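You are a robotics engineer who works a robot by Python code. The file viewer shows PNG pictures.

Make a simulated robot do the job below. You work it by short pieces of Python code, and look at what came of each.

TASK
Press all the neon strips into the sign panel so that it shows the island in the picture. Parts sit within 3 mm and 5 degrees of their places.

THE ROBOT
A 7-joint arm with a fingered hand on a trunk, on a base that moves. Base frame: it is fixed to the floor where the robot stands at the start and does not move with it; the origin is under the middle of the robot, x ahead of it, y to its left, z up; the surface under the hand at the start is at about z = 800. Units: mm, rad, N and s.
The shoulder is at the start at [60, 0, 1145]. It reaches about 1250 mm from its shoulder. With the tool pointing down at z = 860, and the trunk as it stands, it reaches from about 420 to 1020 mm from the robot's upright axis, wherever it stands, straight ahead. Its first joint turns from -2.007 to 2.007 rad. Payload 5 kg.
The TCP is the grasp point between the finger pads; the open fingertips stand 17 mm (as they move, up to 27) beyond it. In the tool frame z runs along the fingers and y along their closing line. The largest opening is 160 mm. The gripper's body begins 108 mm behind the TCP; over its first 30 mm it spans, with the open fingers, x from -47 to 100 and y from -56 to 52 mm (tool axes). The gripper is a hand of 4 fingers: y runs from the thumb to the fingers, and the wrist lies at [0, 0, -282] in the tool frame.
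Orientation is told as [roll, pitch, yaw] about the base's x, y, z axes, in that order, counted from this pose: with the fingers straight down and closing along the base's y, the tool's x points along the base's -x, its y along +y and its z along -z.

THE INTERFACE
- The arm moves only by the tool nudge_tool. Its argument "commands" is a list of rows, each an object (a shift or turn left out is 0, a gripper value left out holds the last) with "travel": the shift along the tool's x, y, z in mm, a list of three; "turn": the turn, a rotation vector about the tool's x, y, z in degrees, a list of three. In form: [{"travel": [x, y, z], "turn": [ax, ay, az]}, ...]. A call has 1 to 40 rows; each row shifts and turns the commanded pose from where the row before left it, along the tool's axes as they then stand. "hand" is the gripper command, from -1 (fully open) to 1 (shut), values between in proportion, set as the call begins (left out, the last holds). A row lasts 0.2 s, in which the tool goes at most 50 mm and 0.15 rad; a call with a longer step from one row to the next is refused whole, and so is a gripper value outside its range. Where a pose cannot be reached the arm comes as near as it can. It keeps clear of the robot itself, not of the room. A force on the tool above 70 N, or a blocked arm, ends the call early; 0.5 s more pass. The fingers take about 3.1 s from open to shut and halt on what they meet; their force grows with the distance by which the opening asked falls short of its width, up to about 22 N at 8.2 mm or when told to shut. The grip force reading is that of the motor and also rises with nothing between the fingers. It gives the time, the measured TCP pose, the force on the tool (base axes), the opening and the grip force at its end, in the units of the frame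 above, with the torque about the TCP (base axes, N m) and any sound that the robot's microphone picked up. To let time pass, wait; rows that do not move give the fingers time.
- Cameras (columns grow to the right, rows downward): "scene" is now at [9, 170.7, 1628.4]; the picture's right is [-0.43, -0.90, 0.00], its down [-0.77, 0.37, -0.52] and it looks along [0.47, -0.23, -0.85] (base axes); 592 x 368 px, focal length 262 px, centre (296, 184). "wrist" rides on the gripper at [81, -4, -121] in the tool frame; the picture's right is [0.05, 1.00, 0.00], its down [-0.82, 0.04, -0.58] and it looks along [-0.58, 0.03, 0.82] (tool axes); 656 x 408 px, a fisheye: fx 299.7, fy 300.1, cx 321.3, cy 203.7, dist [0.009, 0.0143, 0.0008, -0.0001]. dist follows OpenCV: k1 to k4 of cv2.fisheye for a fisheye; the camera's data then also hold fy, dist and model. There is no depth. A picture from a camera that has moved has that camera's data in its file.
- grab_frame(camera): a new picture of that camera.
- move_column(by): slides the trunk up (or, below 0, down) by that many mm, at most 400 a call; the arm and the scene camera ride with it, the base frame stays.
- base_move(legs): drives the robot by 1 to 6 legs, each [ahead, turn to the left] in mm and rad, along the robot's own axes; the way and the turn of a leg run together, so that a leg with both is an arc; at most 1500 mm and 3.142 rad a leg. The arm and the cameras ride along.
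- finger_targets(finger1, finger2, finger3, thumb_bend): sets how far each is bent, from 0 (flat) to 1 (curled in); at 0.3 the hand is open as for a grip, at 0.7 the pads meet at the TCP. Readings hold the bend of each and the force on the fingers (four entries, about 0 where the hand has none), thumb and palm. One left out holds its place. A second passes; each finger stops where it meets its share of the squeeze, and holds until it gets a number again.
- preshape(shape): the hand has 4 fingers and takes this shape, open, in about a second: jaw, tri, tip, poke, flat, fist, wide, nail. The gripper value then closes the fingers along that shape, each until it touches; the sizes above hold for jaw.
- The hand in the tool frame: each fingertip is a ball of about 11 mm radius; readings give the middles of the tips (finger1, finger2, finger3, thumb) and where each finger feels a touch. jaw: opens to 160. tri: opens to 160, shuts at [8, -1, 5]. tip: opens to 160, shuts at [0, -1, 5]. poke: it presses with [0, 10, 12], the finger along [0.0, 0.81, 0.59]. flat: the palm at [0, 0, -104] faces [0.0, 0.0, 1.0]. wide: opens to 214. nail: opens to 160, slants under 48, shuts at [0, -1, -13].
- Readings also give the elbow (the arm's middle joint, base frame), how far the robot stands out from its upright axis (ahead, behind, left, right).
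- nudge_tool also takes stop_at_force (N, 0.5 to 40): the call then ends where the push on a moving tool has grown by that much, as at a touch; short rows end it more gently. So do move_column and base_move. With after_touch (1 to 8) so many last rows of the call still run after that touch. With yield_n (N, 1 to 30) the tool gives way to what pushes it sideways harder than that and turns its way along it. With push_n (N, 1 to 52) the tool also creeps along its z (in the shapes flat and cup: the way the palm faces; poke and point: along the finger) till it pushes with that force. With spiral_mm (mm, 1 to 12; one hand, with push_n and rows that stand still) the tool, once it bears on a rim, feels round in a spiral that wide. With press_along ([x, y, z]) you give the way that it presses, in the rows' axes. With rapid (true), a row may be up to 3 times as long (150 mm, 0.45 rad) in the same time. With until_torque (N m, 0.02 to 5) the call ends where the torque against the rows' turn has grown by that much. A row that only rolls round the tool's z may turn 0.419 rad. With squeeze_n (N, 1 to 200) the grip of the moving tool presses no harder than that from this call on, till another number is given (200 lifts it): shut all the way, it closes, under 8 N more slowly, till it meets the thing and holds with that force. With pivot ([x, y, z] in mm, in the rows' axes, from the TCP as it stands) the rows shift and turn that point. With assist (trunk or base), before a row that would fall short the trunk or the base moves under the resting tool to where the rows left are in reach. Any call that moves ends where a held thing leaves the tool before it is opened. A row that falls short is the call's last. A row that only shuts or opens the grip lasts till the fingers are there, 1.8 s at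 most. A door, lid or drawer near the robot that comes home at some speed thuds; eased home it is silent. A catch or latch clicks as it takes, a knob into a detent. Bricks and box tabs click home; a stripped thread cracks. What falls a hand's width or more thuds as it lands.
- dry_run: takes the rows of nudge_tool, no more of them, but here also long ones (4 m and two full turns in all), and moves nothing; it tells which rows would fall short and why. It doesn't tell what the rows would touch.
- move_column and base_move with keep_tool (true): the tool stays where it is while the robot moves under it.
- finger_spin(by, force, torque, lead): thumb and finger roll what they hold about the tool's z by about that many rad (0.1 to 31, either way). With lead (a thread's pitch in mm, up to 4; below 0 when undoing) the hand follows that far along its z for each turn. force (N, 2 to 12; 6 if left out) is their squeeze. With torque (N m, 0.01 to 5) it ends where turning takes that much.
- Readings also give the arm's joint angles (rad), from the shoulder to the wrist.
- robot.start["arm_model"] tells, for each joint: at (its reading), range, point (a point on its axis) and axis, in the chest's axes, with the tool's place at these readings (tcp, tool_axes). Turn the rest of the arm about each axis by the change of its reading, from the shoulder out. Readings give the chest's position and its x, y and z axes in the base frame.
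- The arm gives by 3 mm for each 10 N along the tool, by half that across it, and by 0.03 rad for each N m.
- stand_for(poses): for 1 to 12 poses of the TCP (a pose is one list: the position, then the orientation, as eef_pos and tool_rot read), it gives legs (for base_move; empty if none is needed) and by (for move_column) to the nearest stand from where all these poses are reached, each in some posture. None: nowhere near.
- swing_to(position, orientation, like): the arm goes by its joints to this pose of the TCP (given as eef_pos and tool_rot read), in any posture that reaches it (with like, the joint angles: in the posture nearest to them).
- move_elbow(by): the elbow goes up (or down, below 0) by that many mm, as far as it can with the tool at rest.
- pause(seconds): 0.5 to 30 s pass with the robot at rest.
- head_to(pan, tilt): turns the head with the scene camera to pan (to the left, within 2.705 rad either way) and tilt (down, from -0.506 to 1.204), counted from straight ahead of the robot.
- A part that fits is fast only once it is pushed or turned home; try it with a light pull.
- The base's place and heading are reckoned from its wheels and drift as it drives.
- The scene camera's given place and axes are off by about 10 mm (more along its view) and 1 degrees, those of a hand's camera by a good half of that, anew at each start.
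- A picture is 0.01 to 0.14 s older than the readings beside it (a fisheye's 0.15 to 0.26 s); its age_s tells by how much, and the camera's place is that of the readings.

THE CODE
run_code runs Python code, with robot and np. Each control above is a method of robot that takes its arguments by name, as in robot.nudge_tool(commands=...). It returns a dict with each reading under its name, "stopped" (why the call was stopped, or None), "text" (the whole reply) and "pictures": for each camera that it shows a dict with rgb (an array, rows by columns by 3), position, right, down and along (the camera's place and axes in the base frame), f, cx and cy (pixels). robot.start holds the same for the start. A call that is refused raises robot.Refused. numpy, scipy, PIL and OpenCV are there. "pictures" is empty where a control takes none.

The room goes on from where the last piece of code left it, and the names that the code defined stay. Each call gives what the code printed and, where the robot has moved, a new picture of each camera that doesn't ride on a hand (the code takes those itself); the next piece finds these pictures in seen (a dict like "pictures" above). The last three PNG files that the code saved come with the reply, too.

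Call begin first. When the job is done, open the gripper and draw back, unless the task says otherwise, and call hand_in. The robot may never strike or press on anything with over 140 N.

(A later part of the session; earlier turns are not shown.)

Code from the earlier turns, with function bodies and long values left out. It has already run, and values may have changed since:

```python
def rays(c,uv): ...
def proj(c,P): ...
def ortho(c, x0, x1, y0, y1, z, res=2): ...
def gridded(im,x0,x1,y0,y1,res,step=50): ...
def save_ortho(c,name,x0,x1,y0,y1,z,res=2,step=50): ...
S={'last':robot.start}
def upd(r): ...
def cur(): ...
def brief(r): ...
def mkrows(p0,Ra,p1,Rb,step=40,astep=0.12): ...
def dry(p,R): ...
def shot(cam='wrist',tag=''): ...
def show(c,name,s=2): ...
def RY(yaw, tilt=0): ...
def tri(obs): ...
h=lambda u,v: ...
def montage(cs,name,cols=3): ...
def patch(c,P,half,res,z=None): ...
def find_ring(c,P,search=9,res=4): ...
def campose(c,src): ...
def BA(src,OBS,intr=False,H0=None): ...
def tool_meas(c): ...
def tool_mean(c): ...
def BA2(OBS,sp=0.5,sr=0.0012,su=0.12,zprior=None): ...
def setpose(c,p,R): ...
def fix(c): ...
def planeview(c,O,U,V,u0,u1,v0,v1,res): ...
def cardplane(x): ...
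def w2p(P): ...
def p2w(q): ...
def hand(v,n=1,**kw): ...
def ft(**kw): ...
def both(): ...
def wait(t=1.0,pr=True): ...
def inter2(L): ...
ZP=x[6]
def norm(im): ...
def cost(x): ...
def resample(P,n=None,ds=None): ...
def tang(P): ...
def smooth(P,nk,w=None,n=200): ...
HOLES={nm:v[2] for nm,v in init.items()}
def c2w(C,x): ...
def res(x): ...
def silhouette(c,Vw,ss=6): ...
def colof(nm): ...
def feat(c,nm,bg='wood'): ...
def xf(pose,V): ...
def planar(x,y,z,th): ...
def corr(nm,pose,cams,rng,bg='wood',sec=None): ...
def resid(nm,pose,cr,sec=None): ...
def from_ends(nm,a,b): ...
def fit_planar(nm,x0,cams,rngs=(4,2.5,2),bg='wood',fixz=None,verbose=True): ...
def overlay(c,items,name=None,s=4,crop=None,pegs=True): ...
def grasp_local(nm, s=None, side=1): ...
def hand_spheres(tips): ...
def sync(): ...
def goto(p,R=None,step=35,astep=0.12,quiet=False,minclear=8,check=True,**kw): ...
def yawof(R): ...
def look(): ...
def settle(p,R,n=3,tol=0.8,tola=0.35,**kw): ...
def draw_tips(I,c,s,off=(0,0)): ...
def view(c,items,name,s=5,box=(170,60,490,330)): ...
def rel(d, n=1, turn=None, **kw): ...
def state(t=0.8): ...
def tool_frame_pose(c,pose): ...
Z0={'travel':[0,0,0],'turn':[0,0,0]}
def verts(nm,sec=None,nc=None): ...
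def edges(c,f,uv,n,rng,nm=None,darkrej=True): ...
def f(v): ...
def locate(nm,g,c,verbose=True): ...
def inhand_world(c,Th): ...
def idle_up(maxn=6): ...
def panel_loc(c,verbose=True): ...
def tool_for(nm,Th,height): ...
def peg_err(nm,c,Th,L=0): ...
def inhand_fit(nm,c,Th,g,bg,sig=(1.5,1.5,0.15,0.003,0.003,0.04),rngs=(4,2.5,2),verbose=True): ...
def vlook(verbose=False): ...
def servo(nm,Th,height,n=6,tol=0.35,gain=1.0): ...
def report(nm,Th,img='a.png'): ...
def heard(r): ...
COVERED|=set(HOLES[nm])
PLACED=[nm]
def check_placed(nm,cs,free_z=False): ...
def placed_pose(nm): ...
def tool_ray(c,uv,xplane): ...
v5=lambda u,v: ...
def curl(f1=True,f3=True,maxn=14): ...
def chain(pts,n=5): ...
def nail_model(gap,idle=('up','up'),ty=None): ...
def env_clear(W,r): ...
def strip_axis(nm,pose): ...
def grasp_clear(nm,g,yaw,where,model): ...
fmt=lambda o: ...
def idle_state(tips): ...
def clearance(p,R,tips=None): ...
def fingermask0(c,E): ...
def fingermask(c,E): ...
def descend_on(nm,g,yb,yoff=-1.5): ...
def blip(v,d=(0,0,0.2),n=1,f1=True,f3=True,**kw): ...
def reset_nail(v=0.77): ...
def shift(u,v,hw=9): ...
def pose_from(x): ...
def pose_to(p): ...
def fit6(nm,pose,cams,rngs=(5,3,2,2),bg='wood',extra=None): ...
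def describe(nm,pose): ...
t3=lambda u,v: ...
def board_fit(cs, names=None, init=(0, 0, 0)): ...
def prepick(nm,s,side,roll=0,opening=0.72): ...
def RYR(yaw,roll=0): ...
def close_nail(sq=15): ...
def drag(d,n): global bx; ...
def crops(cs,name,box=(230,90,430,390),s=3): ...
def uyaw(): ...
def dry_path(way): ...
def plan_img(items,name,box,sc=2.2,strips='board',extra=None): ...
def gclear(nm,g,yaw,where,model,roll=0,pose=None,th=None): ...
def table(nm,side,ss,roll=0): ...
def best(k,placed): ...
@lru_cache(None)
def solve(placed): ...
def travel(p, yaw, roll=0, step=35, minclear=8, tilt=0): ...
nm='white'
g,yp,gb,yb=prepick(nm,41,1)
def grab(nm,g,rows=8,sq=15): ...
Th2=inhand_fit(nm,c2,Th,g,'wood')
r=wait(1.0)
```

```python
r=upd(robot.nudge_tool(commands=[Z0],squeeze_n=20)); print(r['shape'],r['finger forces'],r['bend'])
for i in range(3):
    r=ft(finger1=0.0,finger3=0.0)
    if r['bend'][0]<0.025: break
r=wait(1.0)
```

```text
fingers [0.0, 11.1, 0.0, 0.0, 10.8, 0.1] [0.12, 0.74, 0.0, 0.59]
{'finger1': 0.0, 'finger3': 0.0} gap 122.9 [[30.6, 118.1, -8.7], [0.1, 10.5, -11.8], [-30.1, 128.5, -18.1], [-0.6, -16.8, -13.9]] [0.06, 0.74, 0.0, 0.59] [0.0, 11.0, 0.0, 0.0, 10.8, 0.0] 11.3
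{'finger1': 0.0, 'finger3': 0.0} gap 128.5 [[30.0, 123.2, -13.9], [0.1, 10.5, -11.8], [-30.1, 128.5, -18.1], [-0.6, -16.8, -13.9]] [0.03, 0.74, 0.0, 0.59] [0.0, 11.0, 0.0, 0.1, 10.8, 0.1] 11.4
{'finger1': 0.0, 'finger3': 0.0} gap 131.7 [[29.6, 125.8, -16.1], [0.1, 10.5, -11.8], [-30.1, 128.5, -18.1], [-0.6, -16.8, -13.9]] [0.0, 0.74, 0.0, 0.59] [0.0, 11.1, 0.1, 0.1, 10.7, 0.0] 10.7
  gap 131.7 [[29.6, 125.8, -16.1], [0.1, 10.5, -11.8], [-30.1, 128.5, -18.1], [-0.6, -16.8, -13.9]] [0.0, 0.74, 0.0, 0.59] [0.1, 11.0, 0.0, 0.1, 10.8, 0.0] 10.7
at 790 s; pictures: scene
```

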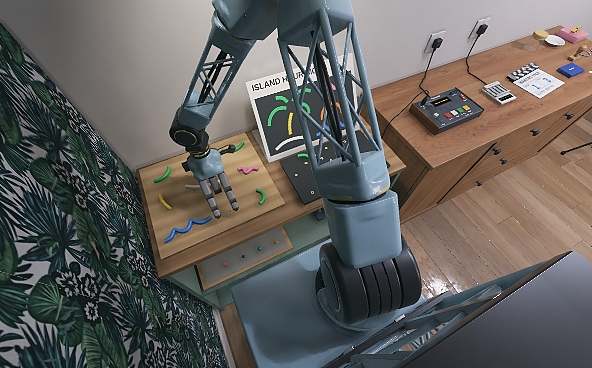

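```python
def idle_up(maxn=6):
    r=upd(robot.finger_targets(finger1=0.0,finger3=0.0))
    r=upd(robot.nudge_tool(commands=[Z0],squeeze_n=25))
    for i in range(maxn):
        r=upd(robot.finger_targets(finger1=0.0,finger3=0.0))
        if max(r['bend'][0],r['bend'][2])<0.015: break
    print('idle',i,r['bend'],r['fingertips'],r['finger forces'],r['finger_force'])
Th=Th2
sync(); rel([0,0,70],4)
travel([480,40,905],0,step=25)
p,R=tool_for(nm,Th,45); print(p,yawof(R))
travel(p+[0,0,30],yp,step=25)
goto(p,R,step=15)
c=panel_loc(look()); Th=inhand_fit(nm,c,Th,g,'panel')
view(c,[(nm,inhand_world(c,Th))],'a.png',s=3,box=(120,20,540,400))
```

```text
at [480.6, 42.4, 905.1] uyaw 0.1 q [0.271, 0.379, 0.414, 2.416, -0.393, 0.401, -1.093] None
[ 415.84 -124.57  869.89] -79.46360087571159
at [416.7, -122.8, 901.2] uyaw -77.7 q [0.407, 0.312, 0.073, 2.519, -0.056, 0.312, -0.499] None
t 798.8 pos [415.6, -124.0, 869.1] rot [0.025, 0.005, -1.387] F [-0.5, 0.0, -0.1] T [-0.01, 0.0, 0.01] gap 131.6 gf 10.8 stop None {}
  rings [6, 7, 9, 15] rms 0.03 corr [-0.2   0.41 -0.17] [0.   0.   0.01]
  in hand: n 151 mad 0.13 shift [0.18 0.03 0.03] turn [-0.09  1.17 -0.35] grow 0.68
at 799 s; pictures: scene, a.png
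```

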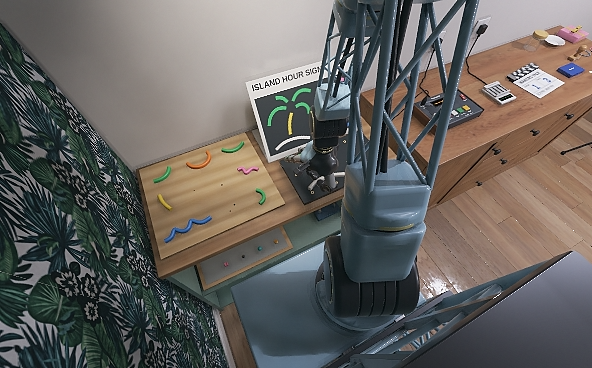

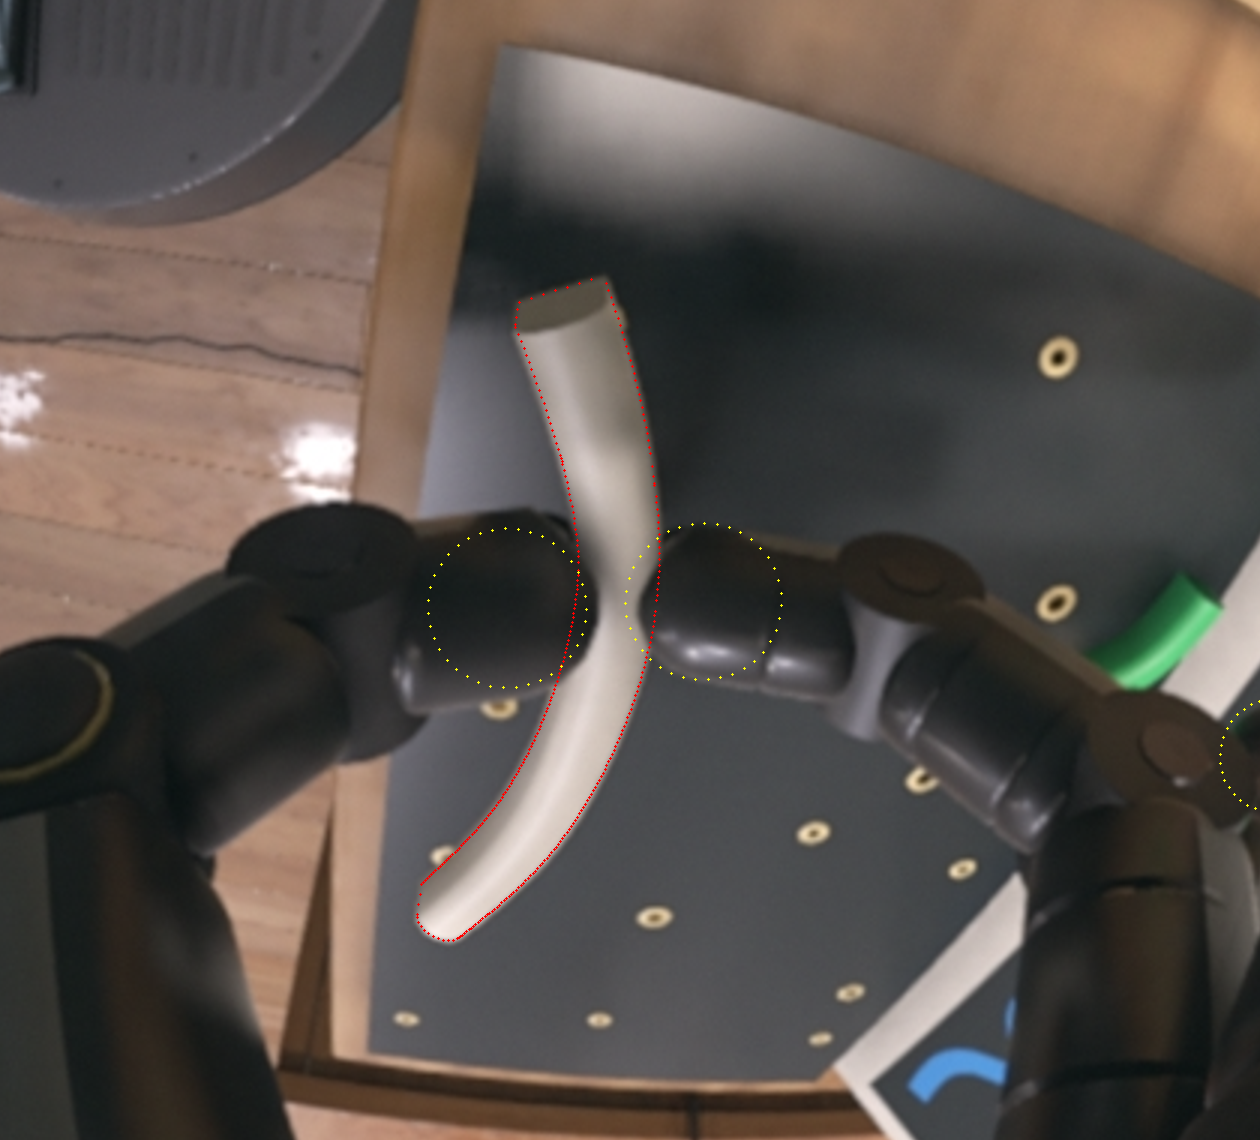

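```python
SIG2=(1.5,1.5,0.15,0.003,0.015,0.04)
c=panel_loc(look()); Th=inhand_fit(nm,c,Th,g,'panel',sig=SIG2)
def thdesc(Th): print('  strip up in tool',(-Th[0][:,2]).round(4),'g',(Th[0]@np.r_[g,0]+Th[1]).round(2))
thdesc(Th)
p,R=tool_for(nm,Th,20); goto(p,R,step=10)
c=panel_loc(look()); Th=inhand_fit(nm,c,Th,g,'panel',sig=SIG2); thdesc(Th)
c=servo(nm,Th,13)
print(S['last']['joint angles'],S['last']['fingertips'])
view(c,[(nm,inhand_world(c,Th))],'a.png',s=3,box=(120,20,540,400))
```

```text
rings [6, 7, 9, 15] rms 0.05 corr [-0.08  0.46 -0.15] [0.   0.01 0.01]
  in hand: n 157 mad 0.12 shift [-0.04 -0.03  0.01] turn [-0.03  0.12 -0.01] grow 0.78
  strip up in tool [ 0.02 -0.02  1.  ] g [ 0.69 -1.52  0.36]
t 800.8 pos [416.1, -123.1, 843.8] rot [0.016, -0.017, -1.395] F [0.0, 0.0, 0.6] T [0.02, 0.01, 0.05] gap 131.6 gf 11.0 stop None {}
  rings [6, 7, 9, 10] rms 0.05 corr [-0.81  0.38  0.18] [-0.03 -0.01  0.02]
  in hand: n 194 mad 0.12 shift [-0.08 -0.04  0.02] turn [-0.02  0.15  0.  ] grow 0.93
  strip up in tool [ 0.02 -0.02  1.  ] g [ 0.63 -1.56  0.38]
  servo 0 peg err [-1.18  1.22 -1.17  1.22] h 19.4 ang [0.25 0.14 0.01]
  servo 1 peg err [-0.17 -1.36 -0.25 -1.35] h 12.6 ang [-0.38 -0.07 -0.04]
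  servo 2 peg err [0.24 0.25 0.37 0.25] h 14.4 ang [0.31 0.15 0.08]
  servo 3 peg err [0.45 0.15 0.56 0.14] h 12.3 ang [ 0.08 -0.28  0.06]
  servo 4 peg err [-0.13 -0.2  -0.11 -0.2 ] h 12.9 ang [-0.39 -0.02  0.02]
[0.307, 0.471, -0.019, 2.538, -0.068, 0.105, -0.435] [[29.6, 125.8, -16.1], [0.1, 10.5, -11.8], [-30.1, 128.5, -18.1], [-0.6, -16.8, -13.9]]
at 806 s; pictures: scene, a.png
```

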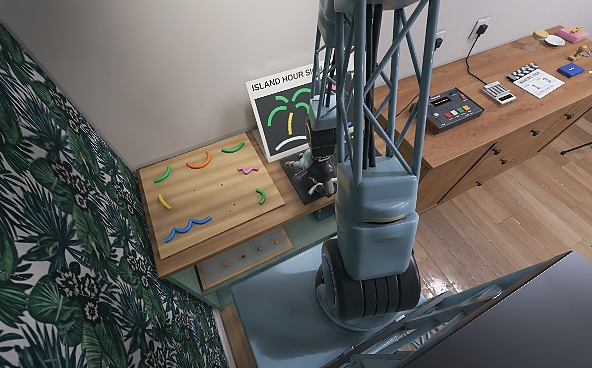

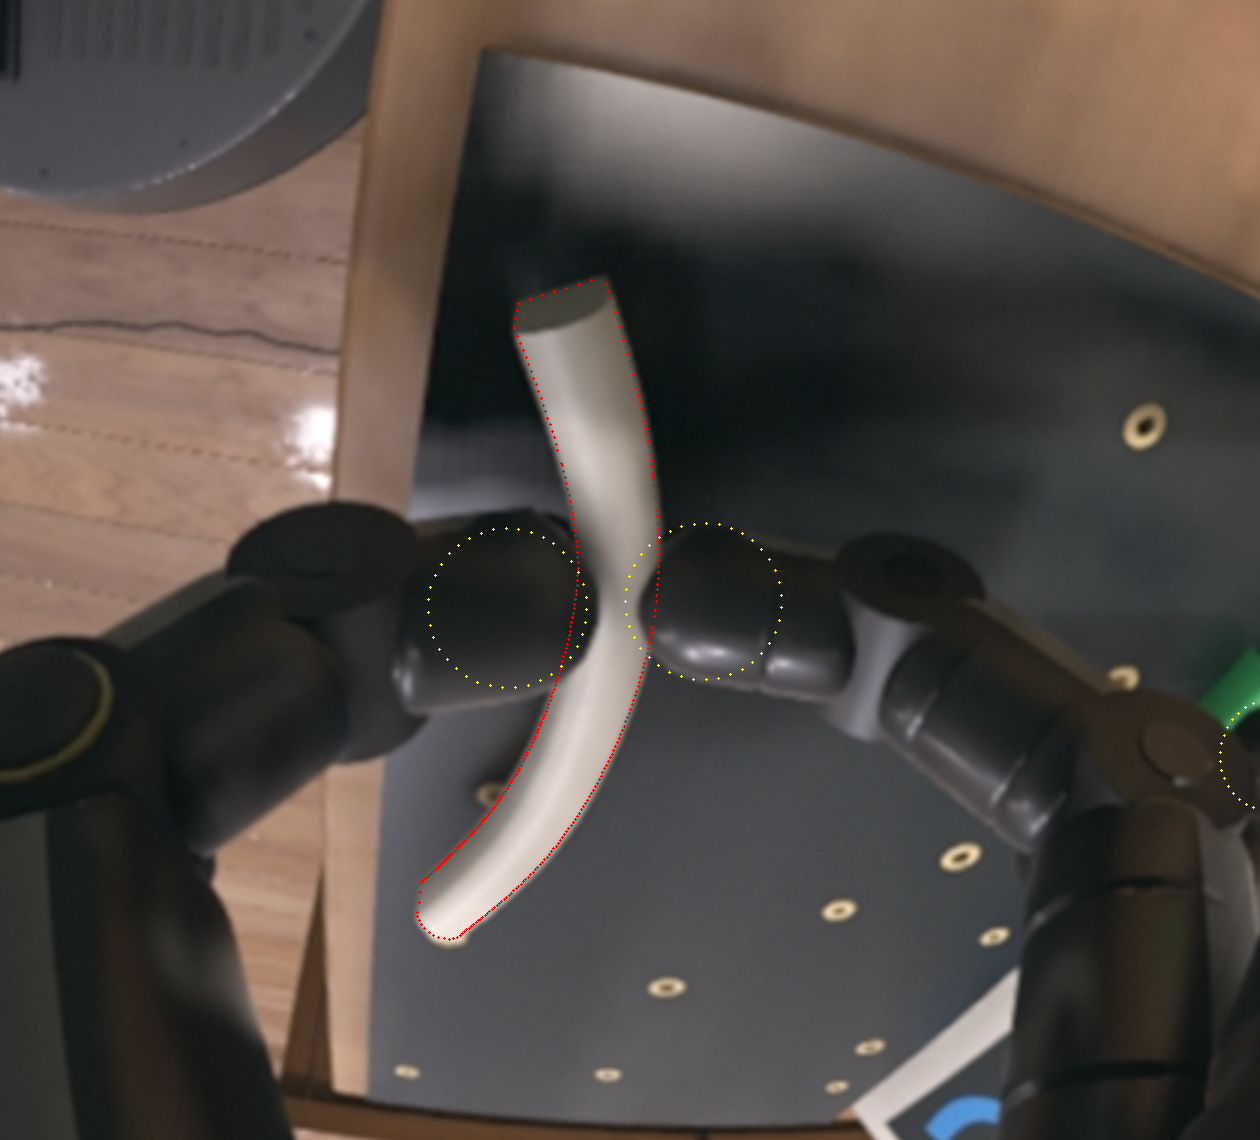

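```python
r=rel([0,0,-14],20,stop_at_force=2.5); print(r['stopped'],r['contact_force'],heard(r))
r=state(0.5)
c=vlook(); Tn=inhand_fit(nm,c,Th,g,'panel',sig=SIG2); thdesc(Tn)
c=report(nm,Tn)
view(c,[(nm,inhand_world(c,Tn))],'a.png',s=3,box=(120,20,540,400))
```

```text
stopped in row 13: the force on the tool changed by as much as was asked; the commanded pose now lies on the row's line, as far along as the tool got [0.2, -0.7, 0.5] []
  pos [416.0, -124.1, 829.4] F [-0.4, -0.7, 0.9] T [-0.03, -0.03, -0.04] gap 131.6 gf 11.1 ff [0.1, 11.1, 0.0, 0.0, 11.1, 0.1] tips [[29.6, 125.8, -16.1], [0.1, 10.5, -11.8], [-30.1, 128.5, -18.1], [-0.6, -16.8, -13.9]]
  in hand: n 209 mad 0.11 shift [-0.02  0.02 -0.  ] turn [-0.01 -0.51 -0.03] grow 0.91
  strip up in tool [ 0.01 -0.02  1.  ] g [ 0.54 -1.53  0.38]
  peg err [-0.34  0.02 -0.25  0.03] h [5.53 7.01]
at 811 s; pictures: scene, a.png
```

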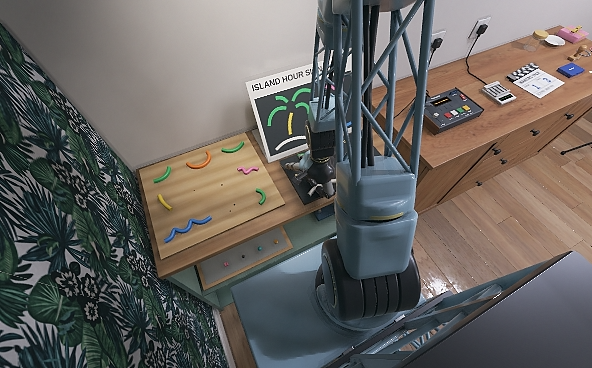

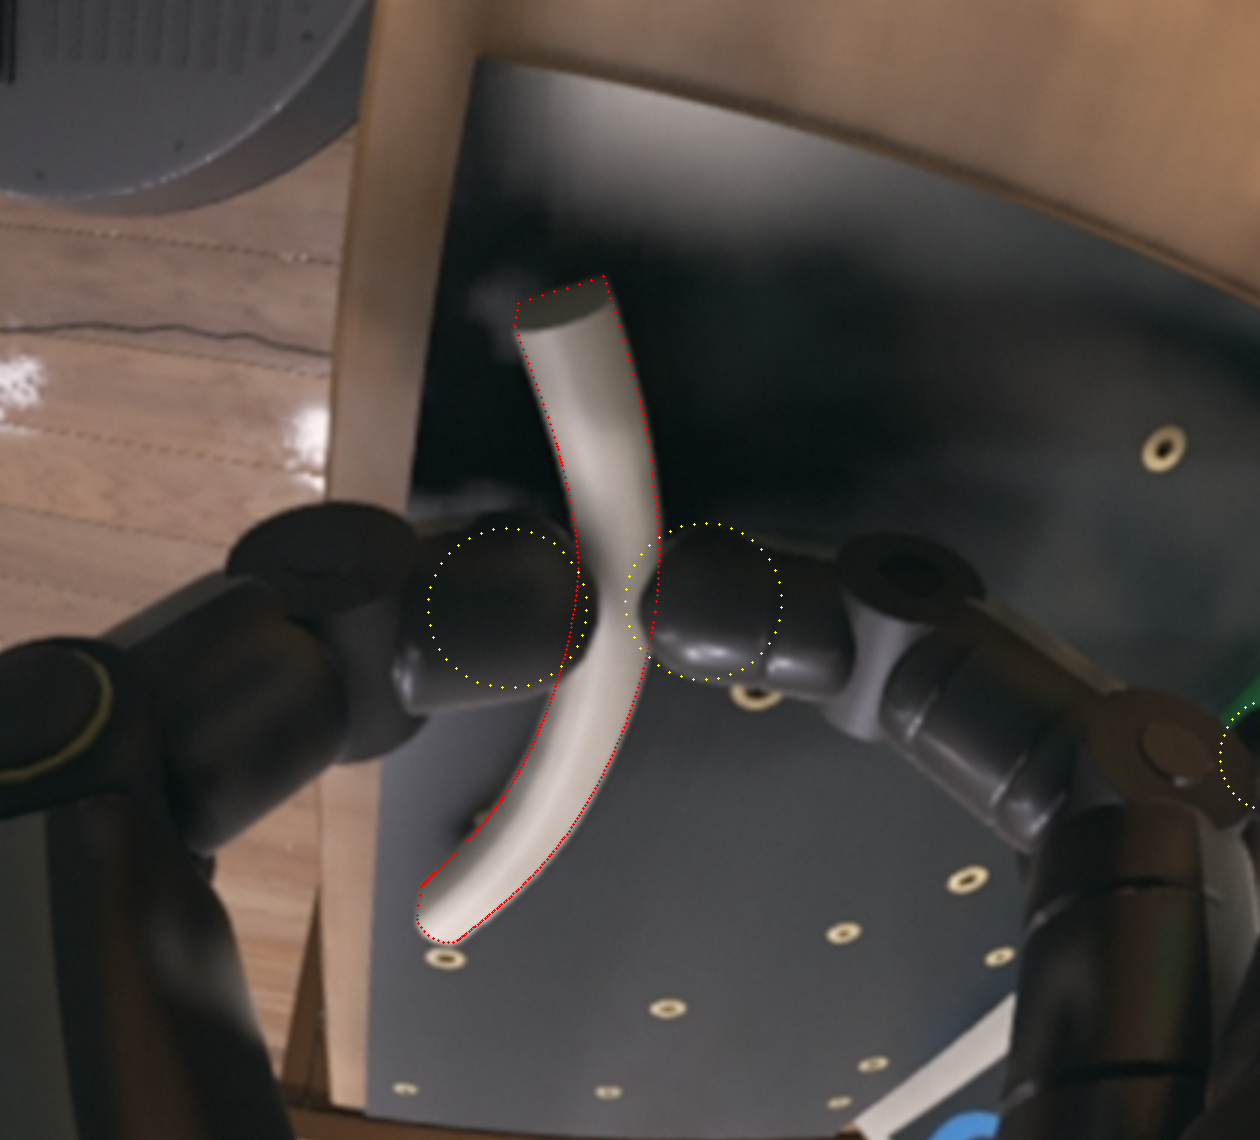

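```python
def chk(img='a.png',sig=SIG2,box=(120,20,540,400)):
    global Th,c
    c=vlook(); Th=inhand_fit(nm,c,Th,g,'panel',sig=sig); thdesc(Th)
    e=peg_err(nm,c,Th,8); print('  peg err',e[:,:2].ravel(),'h',e[:,2]+8,'tcp',c['p'])
    if img: view(c,[(nm,inhand_world(c,Th))],img,s=3,box=box)
    return e
Th=Tn
r=upd(robot.nudge_tool(commands=[Z0]*5,push_n=3)); print(r['stopped'],r['contact_force'],heard(r)); r=state(0.5)
e=chk()
```

```text
None [0.4, -1.7, 3.4] []
  pos [415.9, -124.9, 831.2] F [1.5, -2.6, 3.5] T [-0.02, 0.01, 0.02] gap 131.6 gf 12.4 ff [0.0, 12.5, 0.0, 0.1, 11.7, 0.0] tips [[29.6, 125.8, -16.1], [0.1, 10.5, -11.8], [-30.1, 128.5, -18.1], [-0.6, -16.8, -13.9]]
  in hand: n 206 mad 0.12 shift [-0.18  0.06 -0.  ] turn [-0.01 -0.24 -0.04] grow 0.92
  strip up in tool [ 0.01 -0.02  1.  ] g [ 0.32 -1.47  0.38]
  peg err [-0.45 -0.53 -0.32 -0.52] h [4.69 6.58] tcp [ 415.31 -124.91  830.01]
at 813 s; pictures: scene, a.png
```

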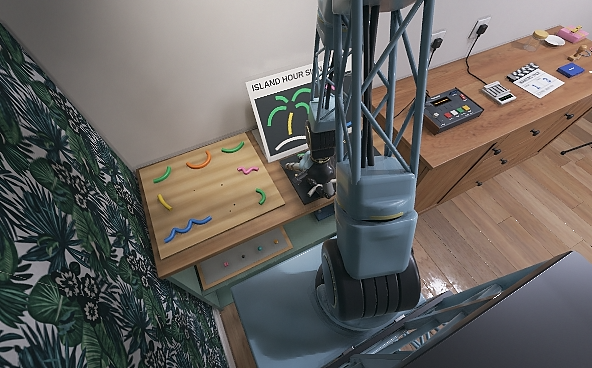

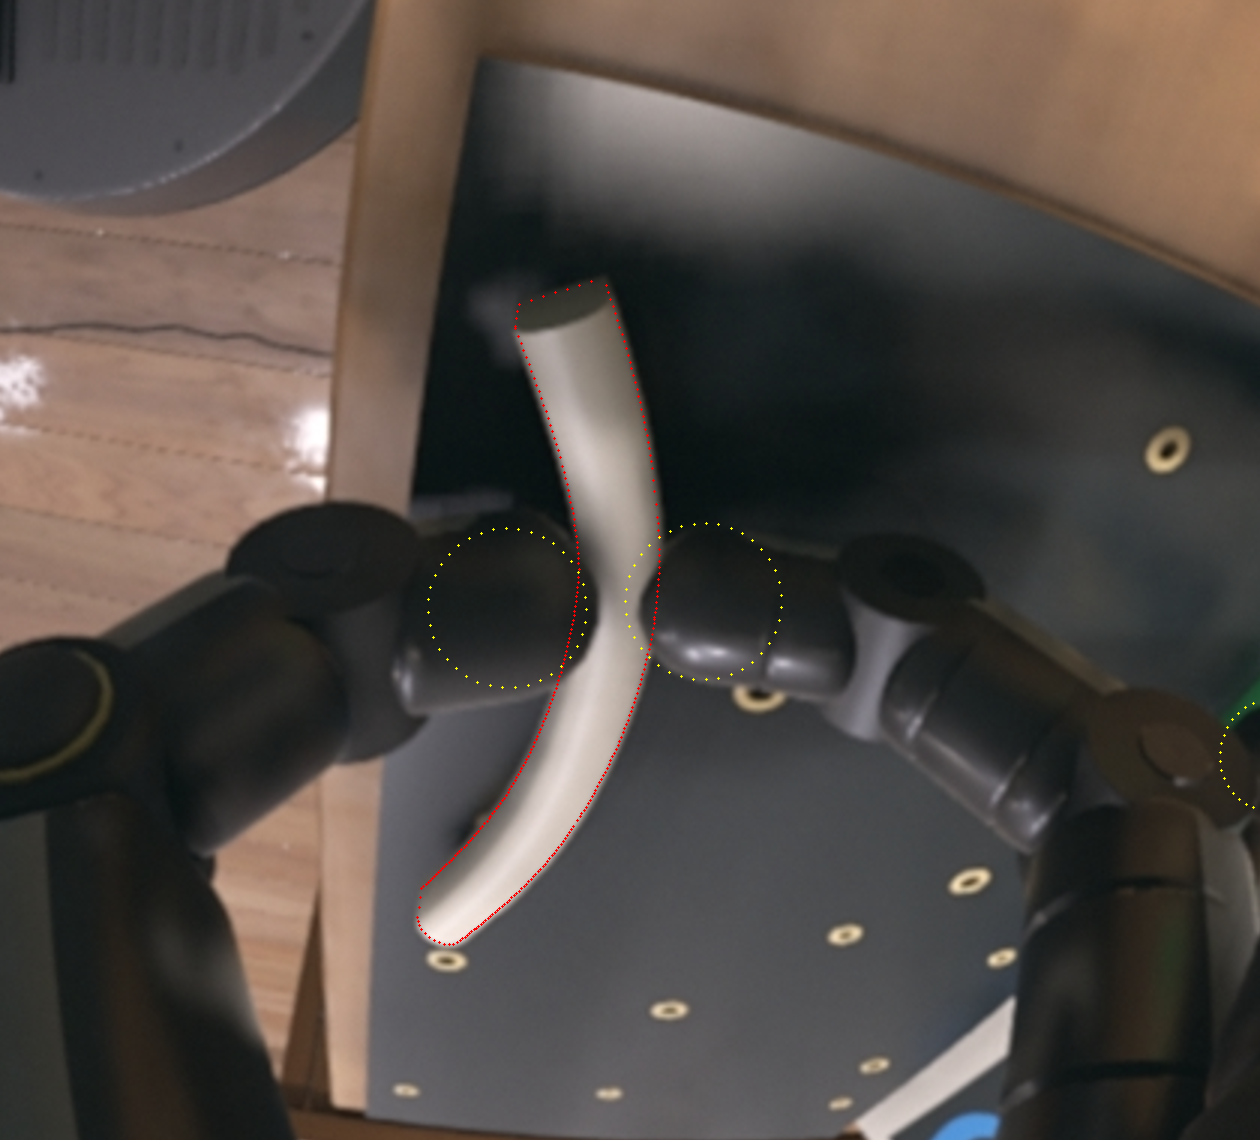

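```python
sync()
r=rel([0.4,-0.7,0],8,push_n=5); print(r['stopped'],r['contact_force'],heard(r)); r=state(0.5)
e=chk()
```

```text
None [0.6, -0.2, 3.9] []
  pos [415.4, -125.1, 829.8] F [0.7, -0.3, 3.4] T [0.0, 0.03, -0.01] gap 131.6 gf 13.0 ff [0.0, 12.9, 0.0, 0.0, 12.7, 0.0] tips [[29.6, 125.8, -16.1], [0.1, 10.5, -11.8], [-30.1, 128.5, -18.1], [-0.6, -16.8, -13.9]]
  in hand: n 188 mad 0.10 shift [-0.07  0.09  0.  ] turn [ 0.01 -0.07  0.1 ] grow 0.94
  strip up in tool [ 0.01 -0.02  1.  ] g [ 0.24 -1.38  0.38]
  peg err [-0.05 -1.01 -0.04 -0.99] h [4.01 5.97] tcp [ 415.59 -125.32  829.34]
at 817 s; pictures: scene, a.png
```

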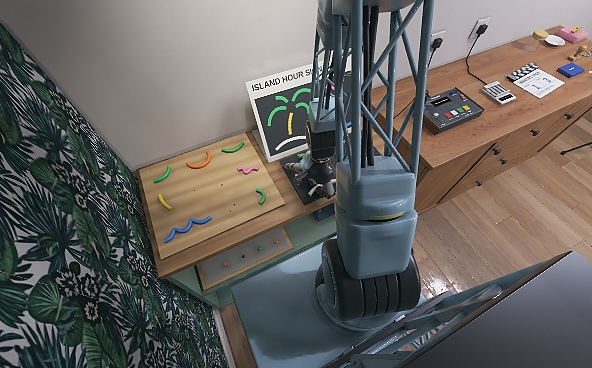

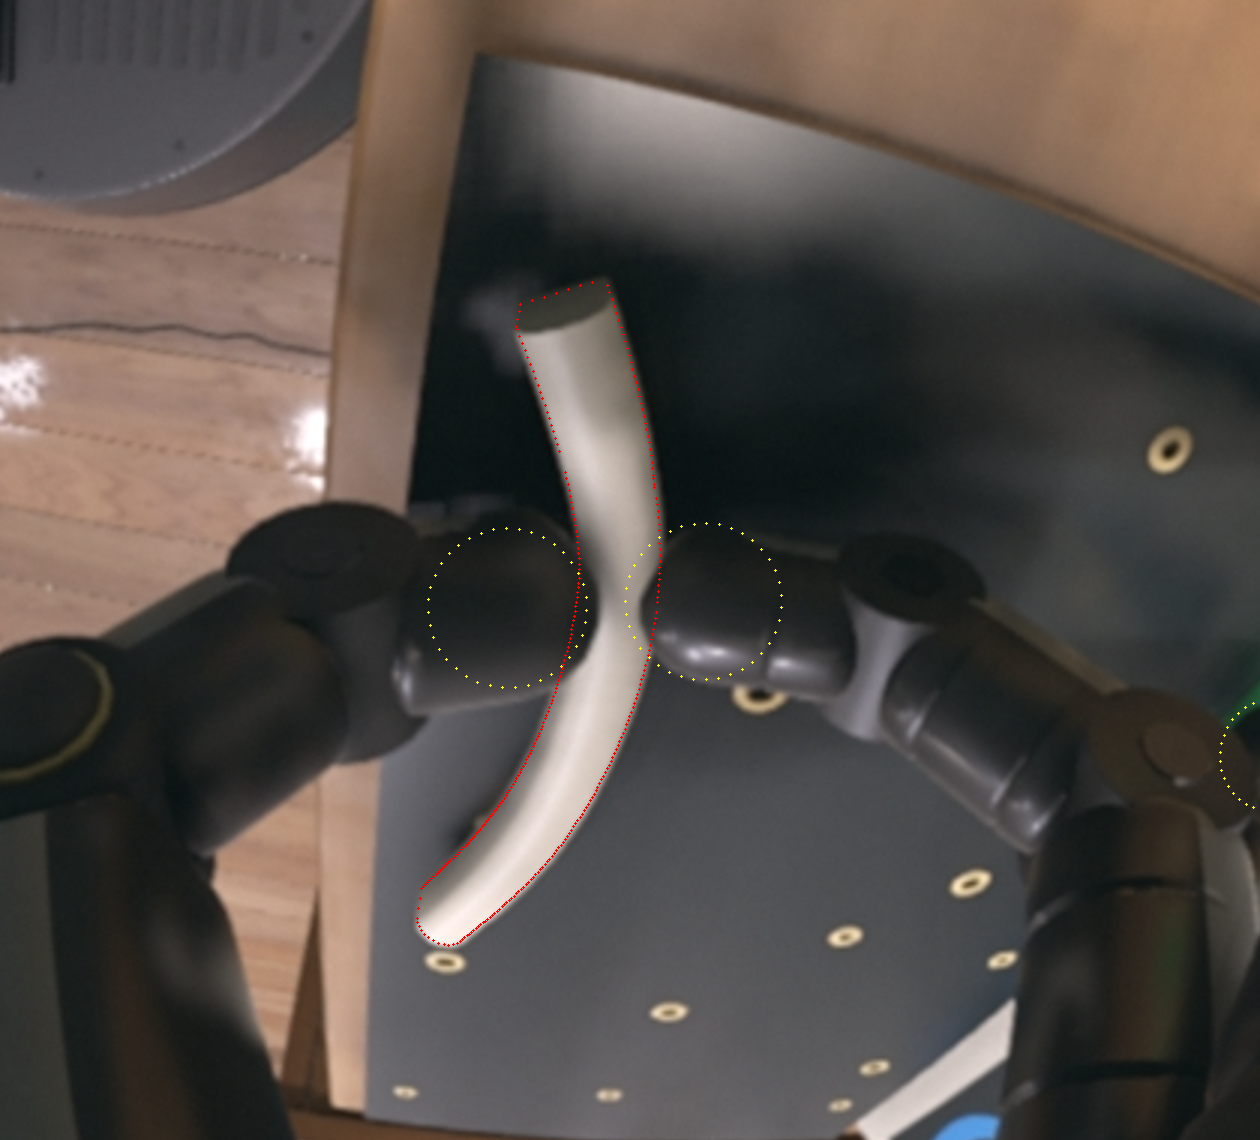

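```python
sync()
r=upd(robot.nudge_tool(commands=[Z0]*10,push_n=8)); print(r['stopped'],r['contact_force'],heard(r)); r=state(0.5); print(heard(r),r.get('touch'))
e=chk()
```

```text
None [1.2, -1.2, -0.2] []
  pos [415.5, -125.5, 822.6] F [0.7, -0.3, 0.0] T [-0.02, -0.01, 0.01] gap 131.1 gf 11.8 ff [0.0, 12.0, 0.0, 0.0, 11.3, 0.0] tips [[29.6, 125.8, -16.1], [-0.7, 12.3, -12.7], [-30.1, 128.5, -18.1], [0.2, -15.8, -13.4]]
[] [None, [0.9, 4.7, -7.6], None, [1.4, -7.1, -8.3]]
  in hand: n 169 mad 0.12 shift [ 0.31  0.24 -0.  ] turn [ 0.    0.08 -0.12] grow 0.90
  strip up in tool [ 0.01 -0.02  1.  ] g [ 0.56 -1.14  0.38]
  peg err [ 0.22 -1.05  0.31 -1.04] h [-0.77  1.22] tcp [ 415.69 -125.71  824.56]
at 820 s; pictures: scene, a.png
```

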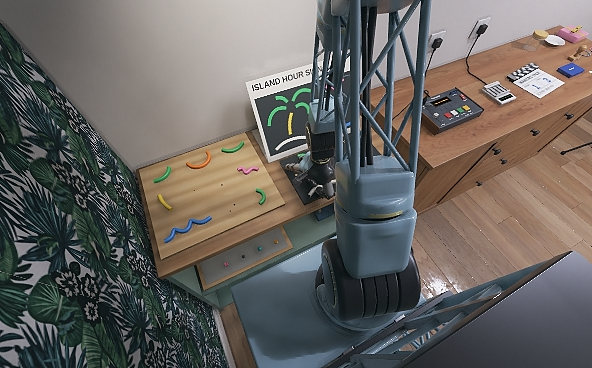

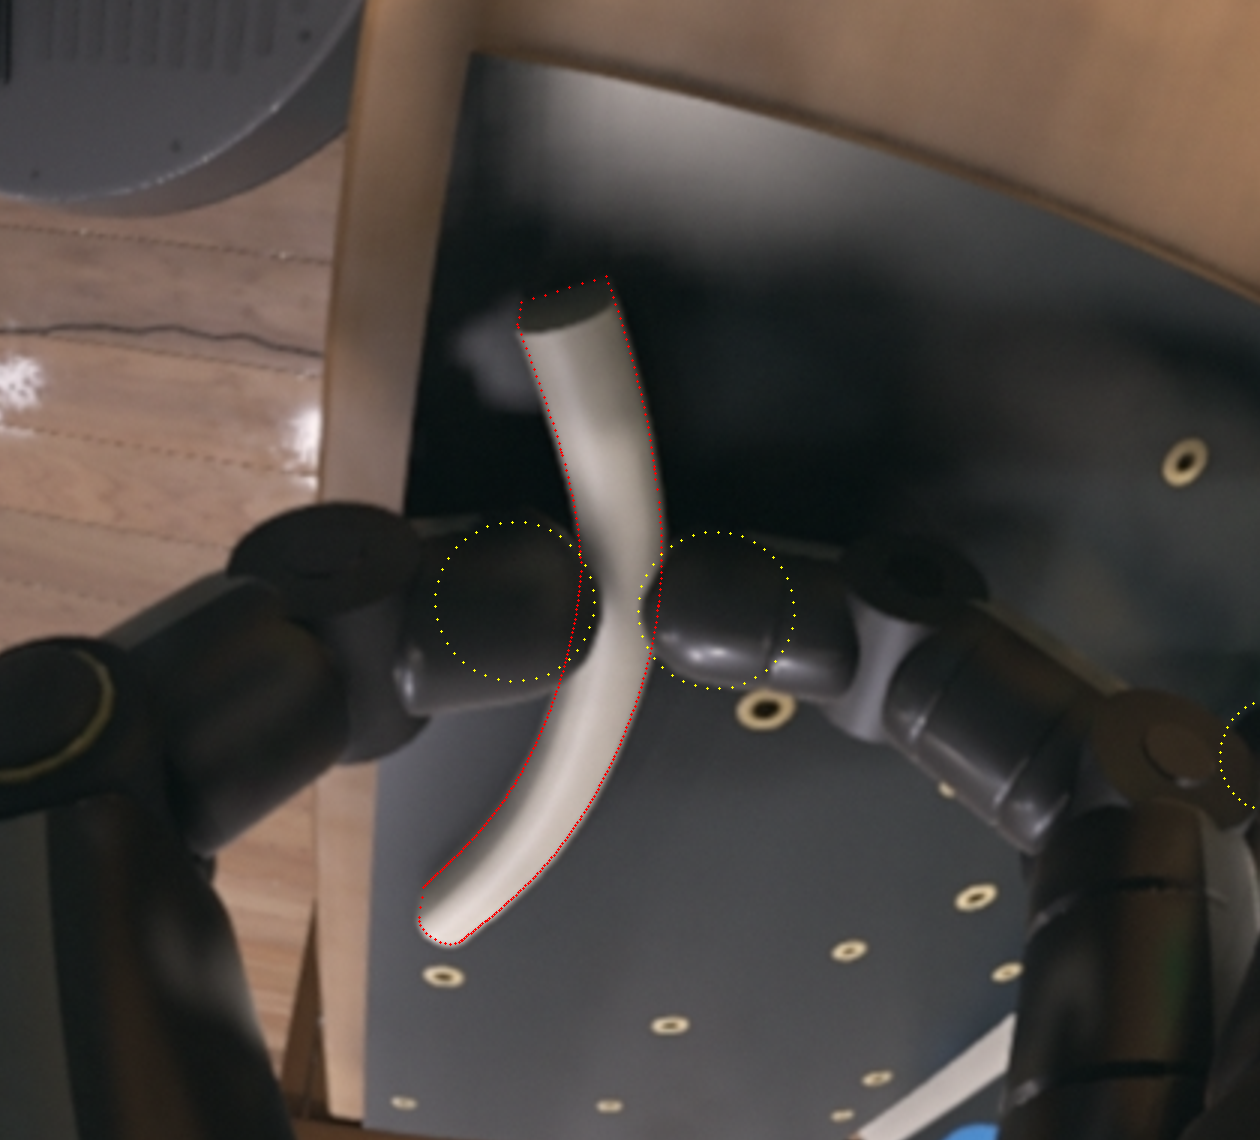

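```python
sync()
r=upd(robot.nudge_tool(commands=[Z0]*10,push_n=8)); print(r['stopped'],r['contact_force'],heard(r)); r=state(0.5); print(heard(r),r.get('touch'))
e=chk()
```

```text
None [-1.8, -3.4, 6.2] ['heard: snap']
  pos [416.5, -126.1, 822.7] F [-1.8, -3.7, 7.8] T [0.06, 0.01, 0.03] gap 131.4 gf 14.9 ff [0.0, 13.7, 0.0, 0.0, 15.8, 0.0] tips [[29.6, 125.8, -16.1], [-0.3, 12.4, -13.4], [-30.1, 128.5, -18.1], [-0.3, -16.9, -15.2]]
[] [None, [1.9, 4.6, -7.8], None, [0.7, -7.4, -7.5]]
  in hand: n 162 mad 0.11 shift [-0.42 -0.13 -0.01] turn [-0.02  0.07 -0.04] grow 1.07
  strip up in tool [ 0.01 -0.02  1.  ] g [ 0.15 -1.27  0.37]
  peg err [ 0.53 -1.7   0.63 -1.69] h [-2.71 -1.07] tcp [ 416.05 -125.97  822.55]
at 824 s; pictures: scene, a.png
```

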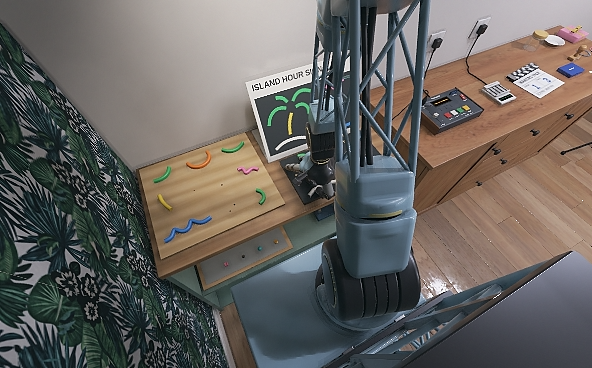

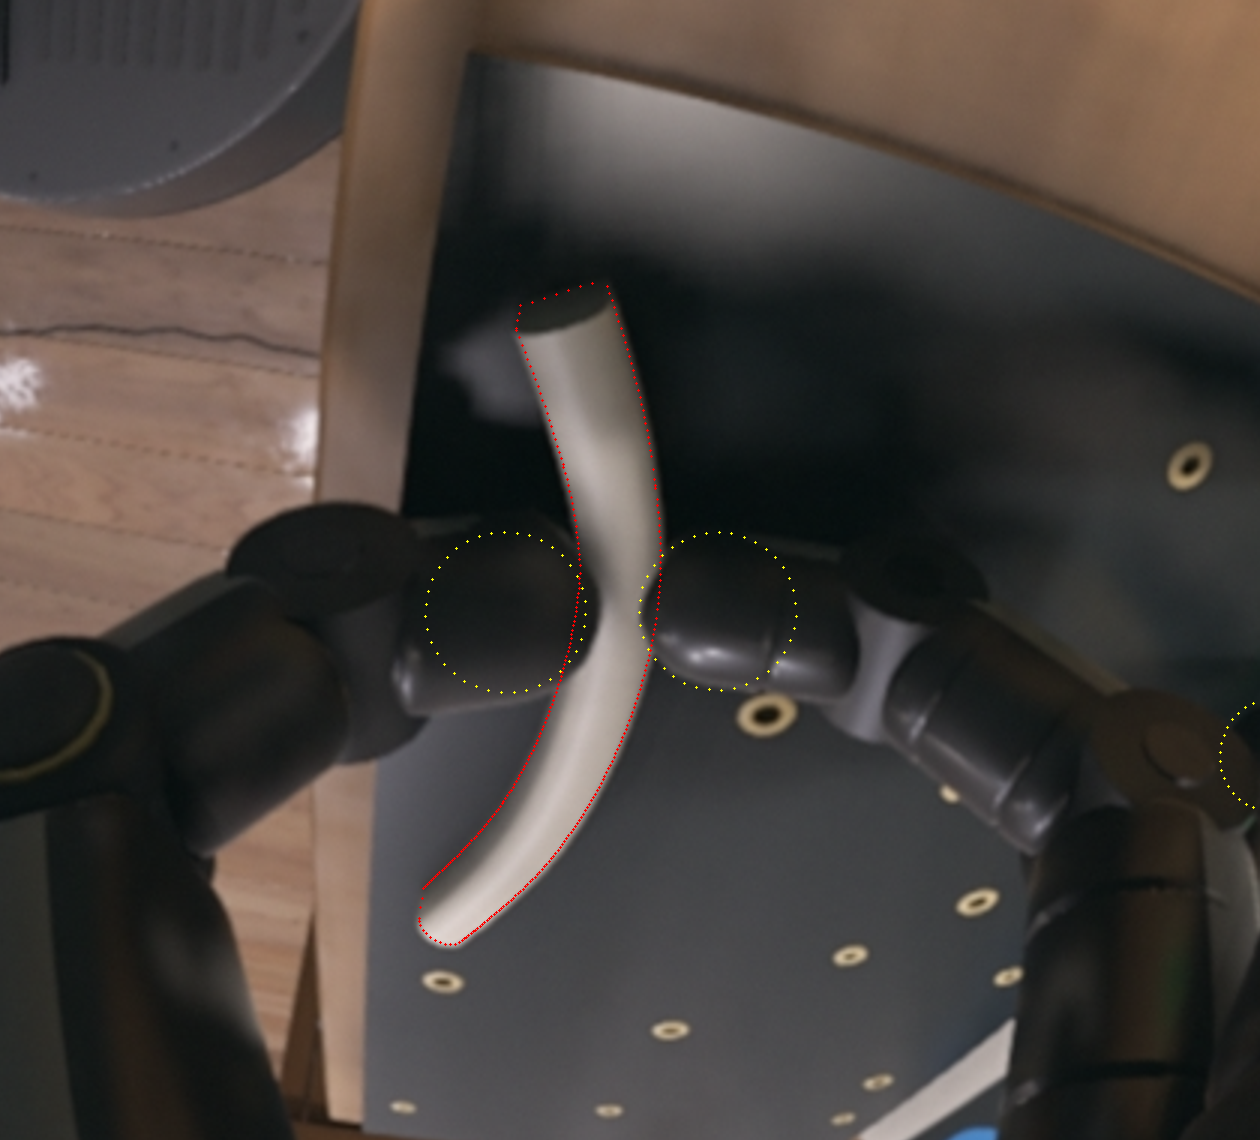

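```python
def true_in_tool(nm,g):
    c=vlook(); return c['R'].T@(xf(placed_pose(nm),np.r_[g,0])-c['p'])
print(true_in_tool(nm,g))
sync(); r=rel([-0.2,-0.4,1.5],2); r=state(0.8); print(true_in_tool(nm,g))
sync(); r=rel([0,0,5],10,stop_at_force=3); print(r['stopped'],heard(r)); r=state(0.8); print(true_in_tool(nm,g))
```

```text
[ 1.73 -1.45 -2.07]
  pos [416.5, -126.1, 822.8] F [-1.0, -0.3, 5.7] T [0.04, -0.02, 0.0] gap 131.4 gf 14.3 ff [0.1, 14.1, 0.0, 0.1, 14.4, 0.0] tips [[29.6, 125.8, -16.1], [-0.3, 12.4, -13.4], [-30.1, 128.5, -18.1], [-0.3, -16.9, -15.2]]
[ 1.76 -1.4  -2.01]
stopped in row 8: the force on the tool changed by as much as was asked; the commanded pose now lies on the row's line, as far along as the tool got []
  pos [416.2, -126.8, 824.4] F [-0.2, -0.7, 0.3] T [0.02, -0.01, -0.03] gap 131.1 gf 10.4 ff [0.1, 10.6, 0.0, 0.0, 10.7, 0.0] tips [[29.6, 125.8, -16.1], [0.3, 11.7, -11.7], [-30.1, 128.5, -18.1], [0.2, -16.6, -14.4]]
[ 1.78 -0.78 -0.02]
at 831 s; pictures: scene
```

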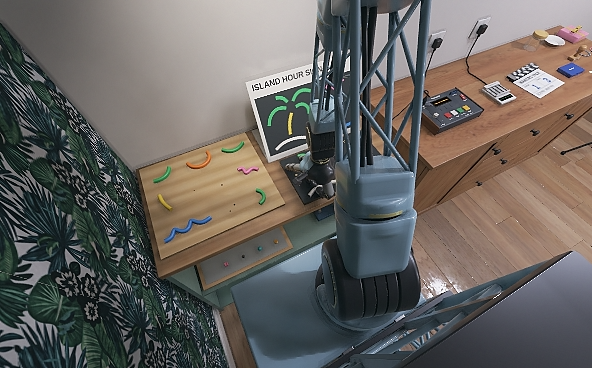

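```python
sync(); r=rel([0,0,4],10,stop_at_force=2.5); print(r['stopped'],heard(r)); r=state(0.8); print(true_in_tool(nm,g))
sync(); rel([0,0,-1.0],2)
r=hand(0.72,squeeze_n=15); r=state(0.6)
sync(); r=rel([0,0,30],3); r=rel([15,0,30],3)
PLACED.append('white'); COVERED|=set(HOLES['white'])
c=vlook(True); check_placed('white',[c]); check_placed('gsmall',[c])
overlay(c,[(k,placed_pose(k)) for k in PLACED],'a.png',s=2)
```

```text
stopped in row 2: the force on the tool changed by as much as was asked; the commanded pose now lies on the row's line, as far along as the tool got []
  pos [416.2, -126.8, 824.5] F [-0.5, 0.1, 0.4] T [0.03, 0.0, 0.03] gap 131.1 gf 10.6 ff [0.0, 10.0, 0.1, 0.1, 10.5, 0.1] tips [[29.6, 125.8, -16.1], [0.3, 11.7, -11.7], [-30.1, 128.5, -18.1], [0.2, -16.6, -14.4]]
[ 1.83 -0.82  0.07]
  pos [415.9, -126.2, 823.5] F [0.3, -0.6, 0.0] T [-0.04, -0.03, 0.01] gap 23.8 gf 0.0 ff [0.0, 0.0, 0.0, 0.0, 0.0, 0.0] tips [[29.9, 125.7, -15.4], [0.3, 21.9, -12.8], [-29.1, 125.0, -14.6], [-0.2, -23.4, -14.0]]
  rings [1, 4, 5, 6, 7, 9, 15, 16] rms 0.04 corr [ 0.24 -0.    0.13] [-0.01 -0.01  0.03]
white offset [ 0.14 -0.9 ] dz 0.00 turn 0.06 n [144]
gsmall offset [ 0.03 -0.98] dz 0.00 turn -2.00 n [64]
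at 840 s; pictures: scene, a.png
```

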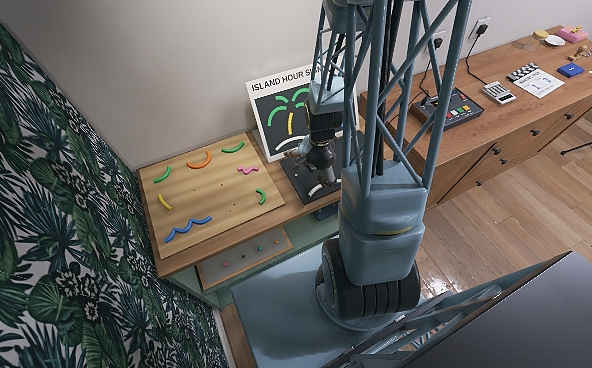

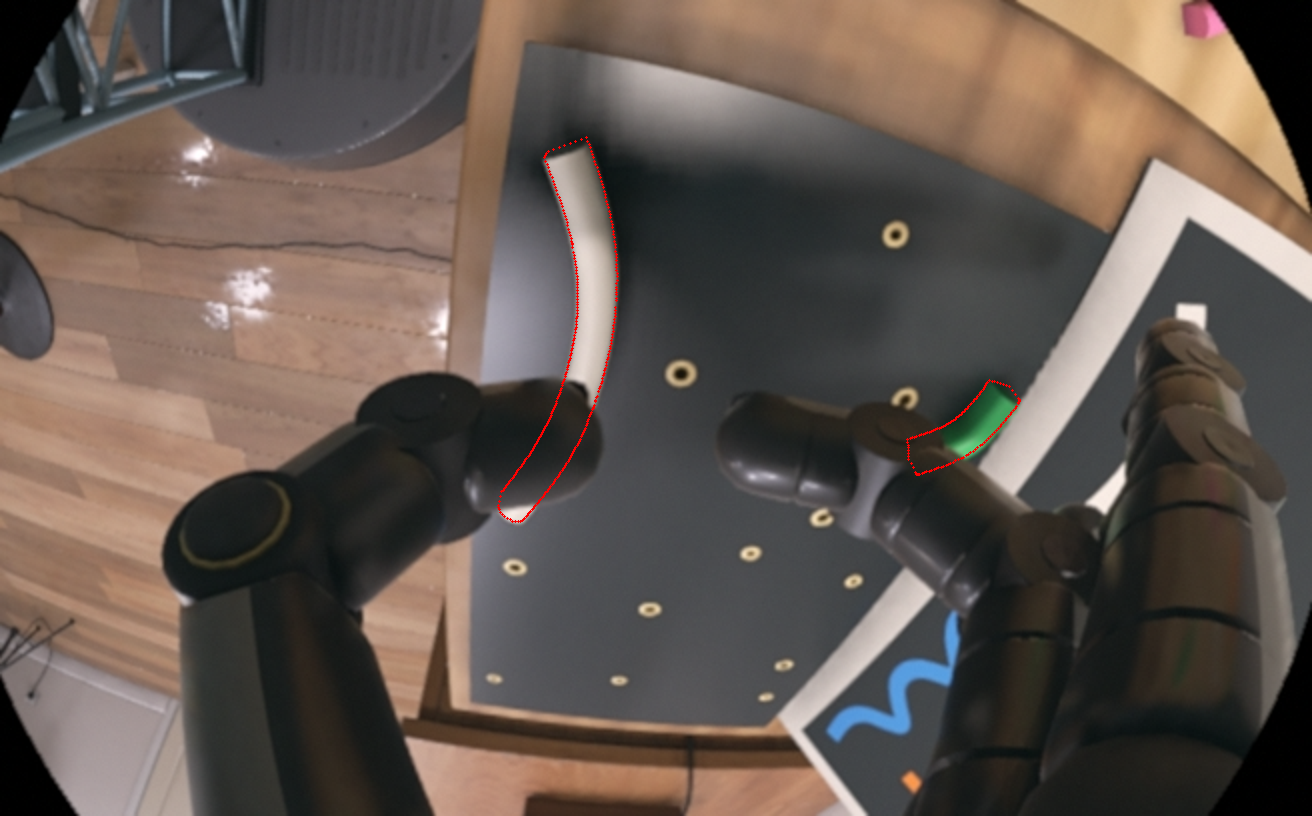

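```python
def press_at(nm,s,side,force=12,yaw=None,dz=35):
    g_,yp_=grasp_local(nm,s,side); P=xf(placed_pose(nm),np.r_[g_,0])
    y=yp_ if yaw is None else yaw
    y=y+360*np.round((uyaw()-y)/360)
    R=RY(y); p=P-R@np.array([0,-1.2,0])
    travel(p+[0,0,dz],y,minclear=4)
    c=vlook(); goto(p+[0,0,16],R,quiet=True,minclear=4)
    for i in range(3):
        c=vlook(); e=c['p']-p
        if np.abs(e[:2]).max()<0.8: break
        goto(p+[0,0,16],R,quiet=True,minclear=4)
    sync()
    r=upd(robot.nudge_tool(commands=[Z0]*8,push_n=3)); h1=heard(r); z1=vlook()['p'][2]-ZP; sync()
    r=upd(robot.nudge_tool(commands=[Z0]*10,push_n=force)); h2=heard(r); r=state(0.5); c=vlook()
    print('  press',nm,s,'h at 3N %.1f, at %dN %.1f'%(z1,force,c['p'][2]-ZP),h1,h2,r.get('touch'),'lat',(c['p']-p)[:2])
    sync(); rel([0,0,dz-8],3); return c
r=hand(0.97); r=state(1.0)
c=press_at('white',123,1)
view(c,[('white',placed_pose('white'))],'a.png',s=3,box=(120,0,540,380))
```

```text
pos [431.3, -127.3, 883.8] F [0.7, 0.0, -0.7] T [-0.01, 0.01, 0.01] gap 0.1 gf 15.6 ff [0.0, 0.1, 0.1, 0.0, 0.0, 0.0] tips [[30.2, 100.9, 1.7], [-0.4, 6.3, -12.3], [-29.8, 106.5, -0.6], [0.1, -11.4, -13.0]]
at [405.2, -204.2, 858.6] uyaw -110.8 q [0.487, 0.442, -0.059, 2.463, 0.126, 0.244, -0.298] None
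  pos [409.1, -205.8, 834.0] F [-2.0, 1.4, 11.6] T [-0.04, -0.53, 0.04] gap 0.1 gf 15.1 ff [5.5, 0.1, 0.1, 0.0, 0.0, 0.2] tips [[30.0, 95.9, 4.0], [-0.4, 6.3, -12.3], [-29.8, 103.4, 1.8], [0.3, -11.1, -14.6]]
  press white 123 h at 3N 11.6, at 12N 9.4 [] [] [[30.5, 94.9, 12.1], None, None, None] lat [0.52 0.09]
at 856 s; pictures: scene, a.png
```

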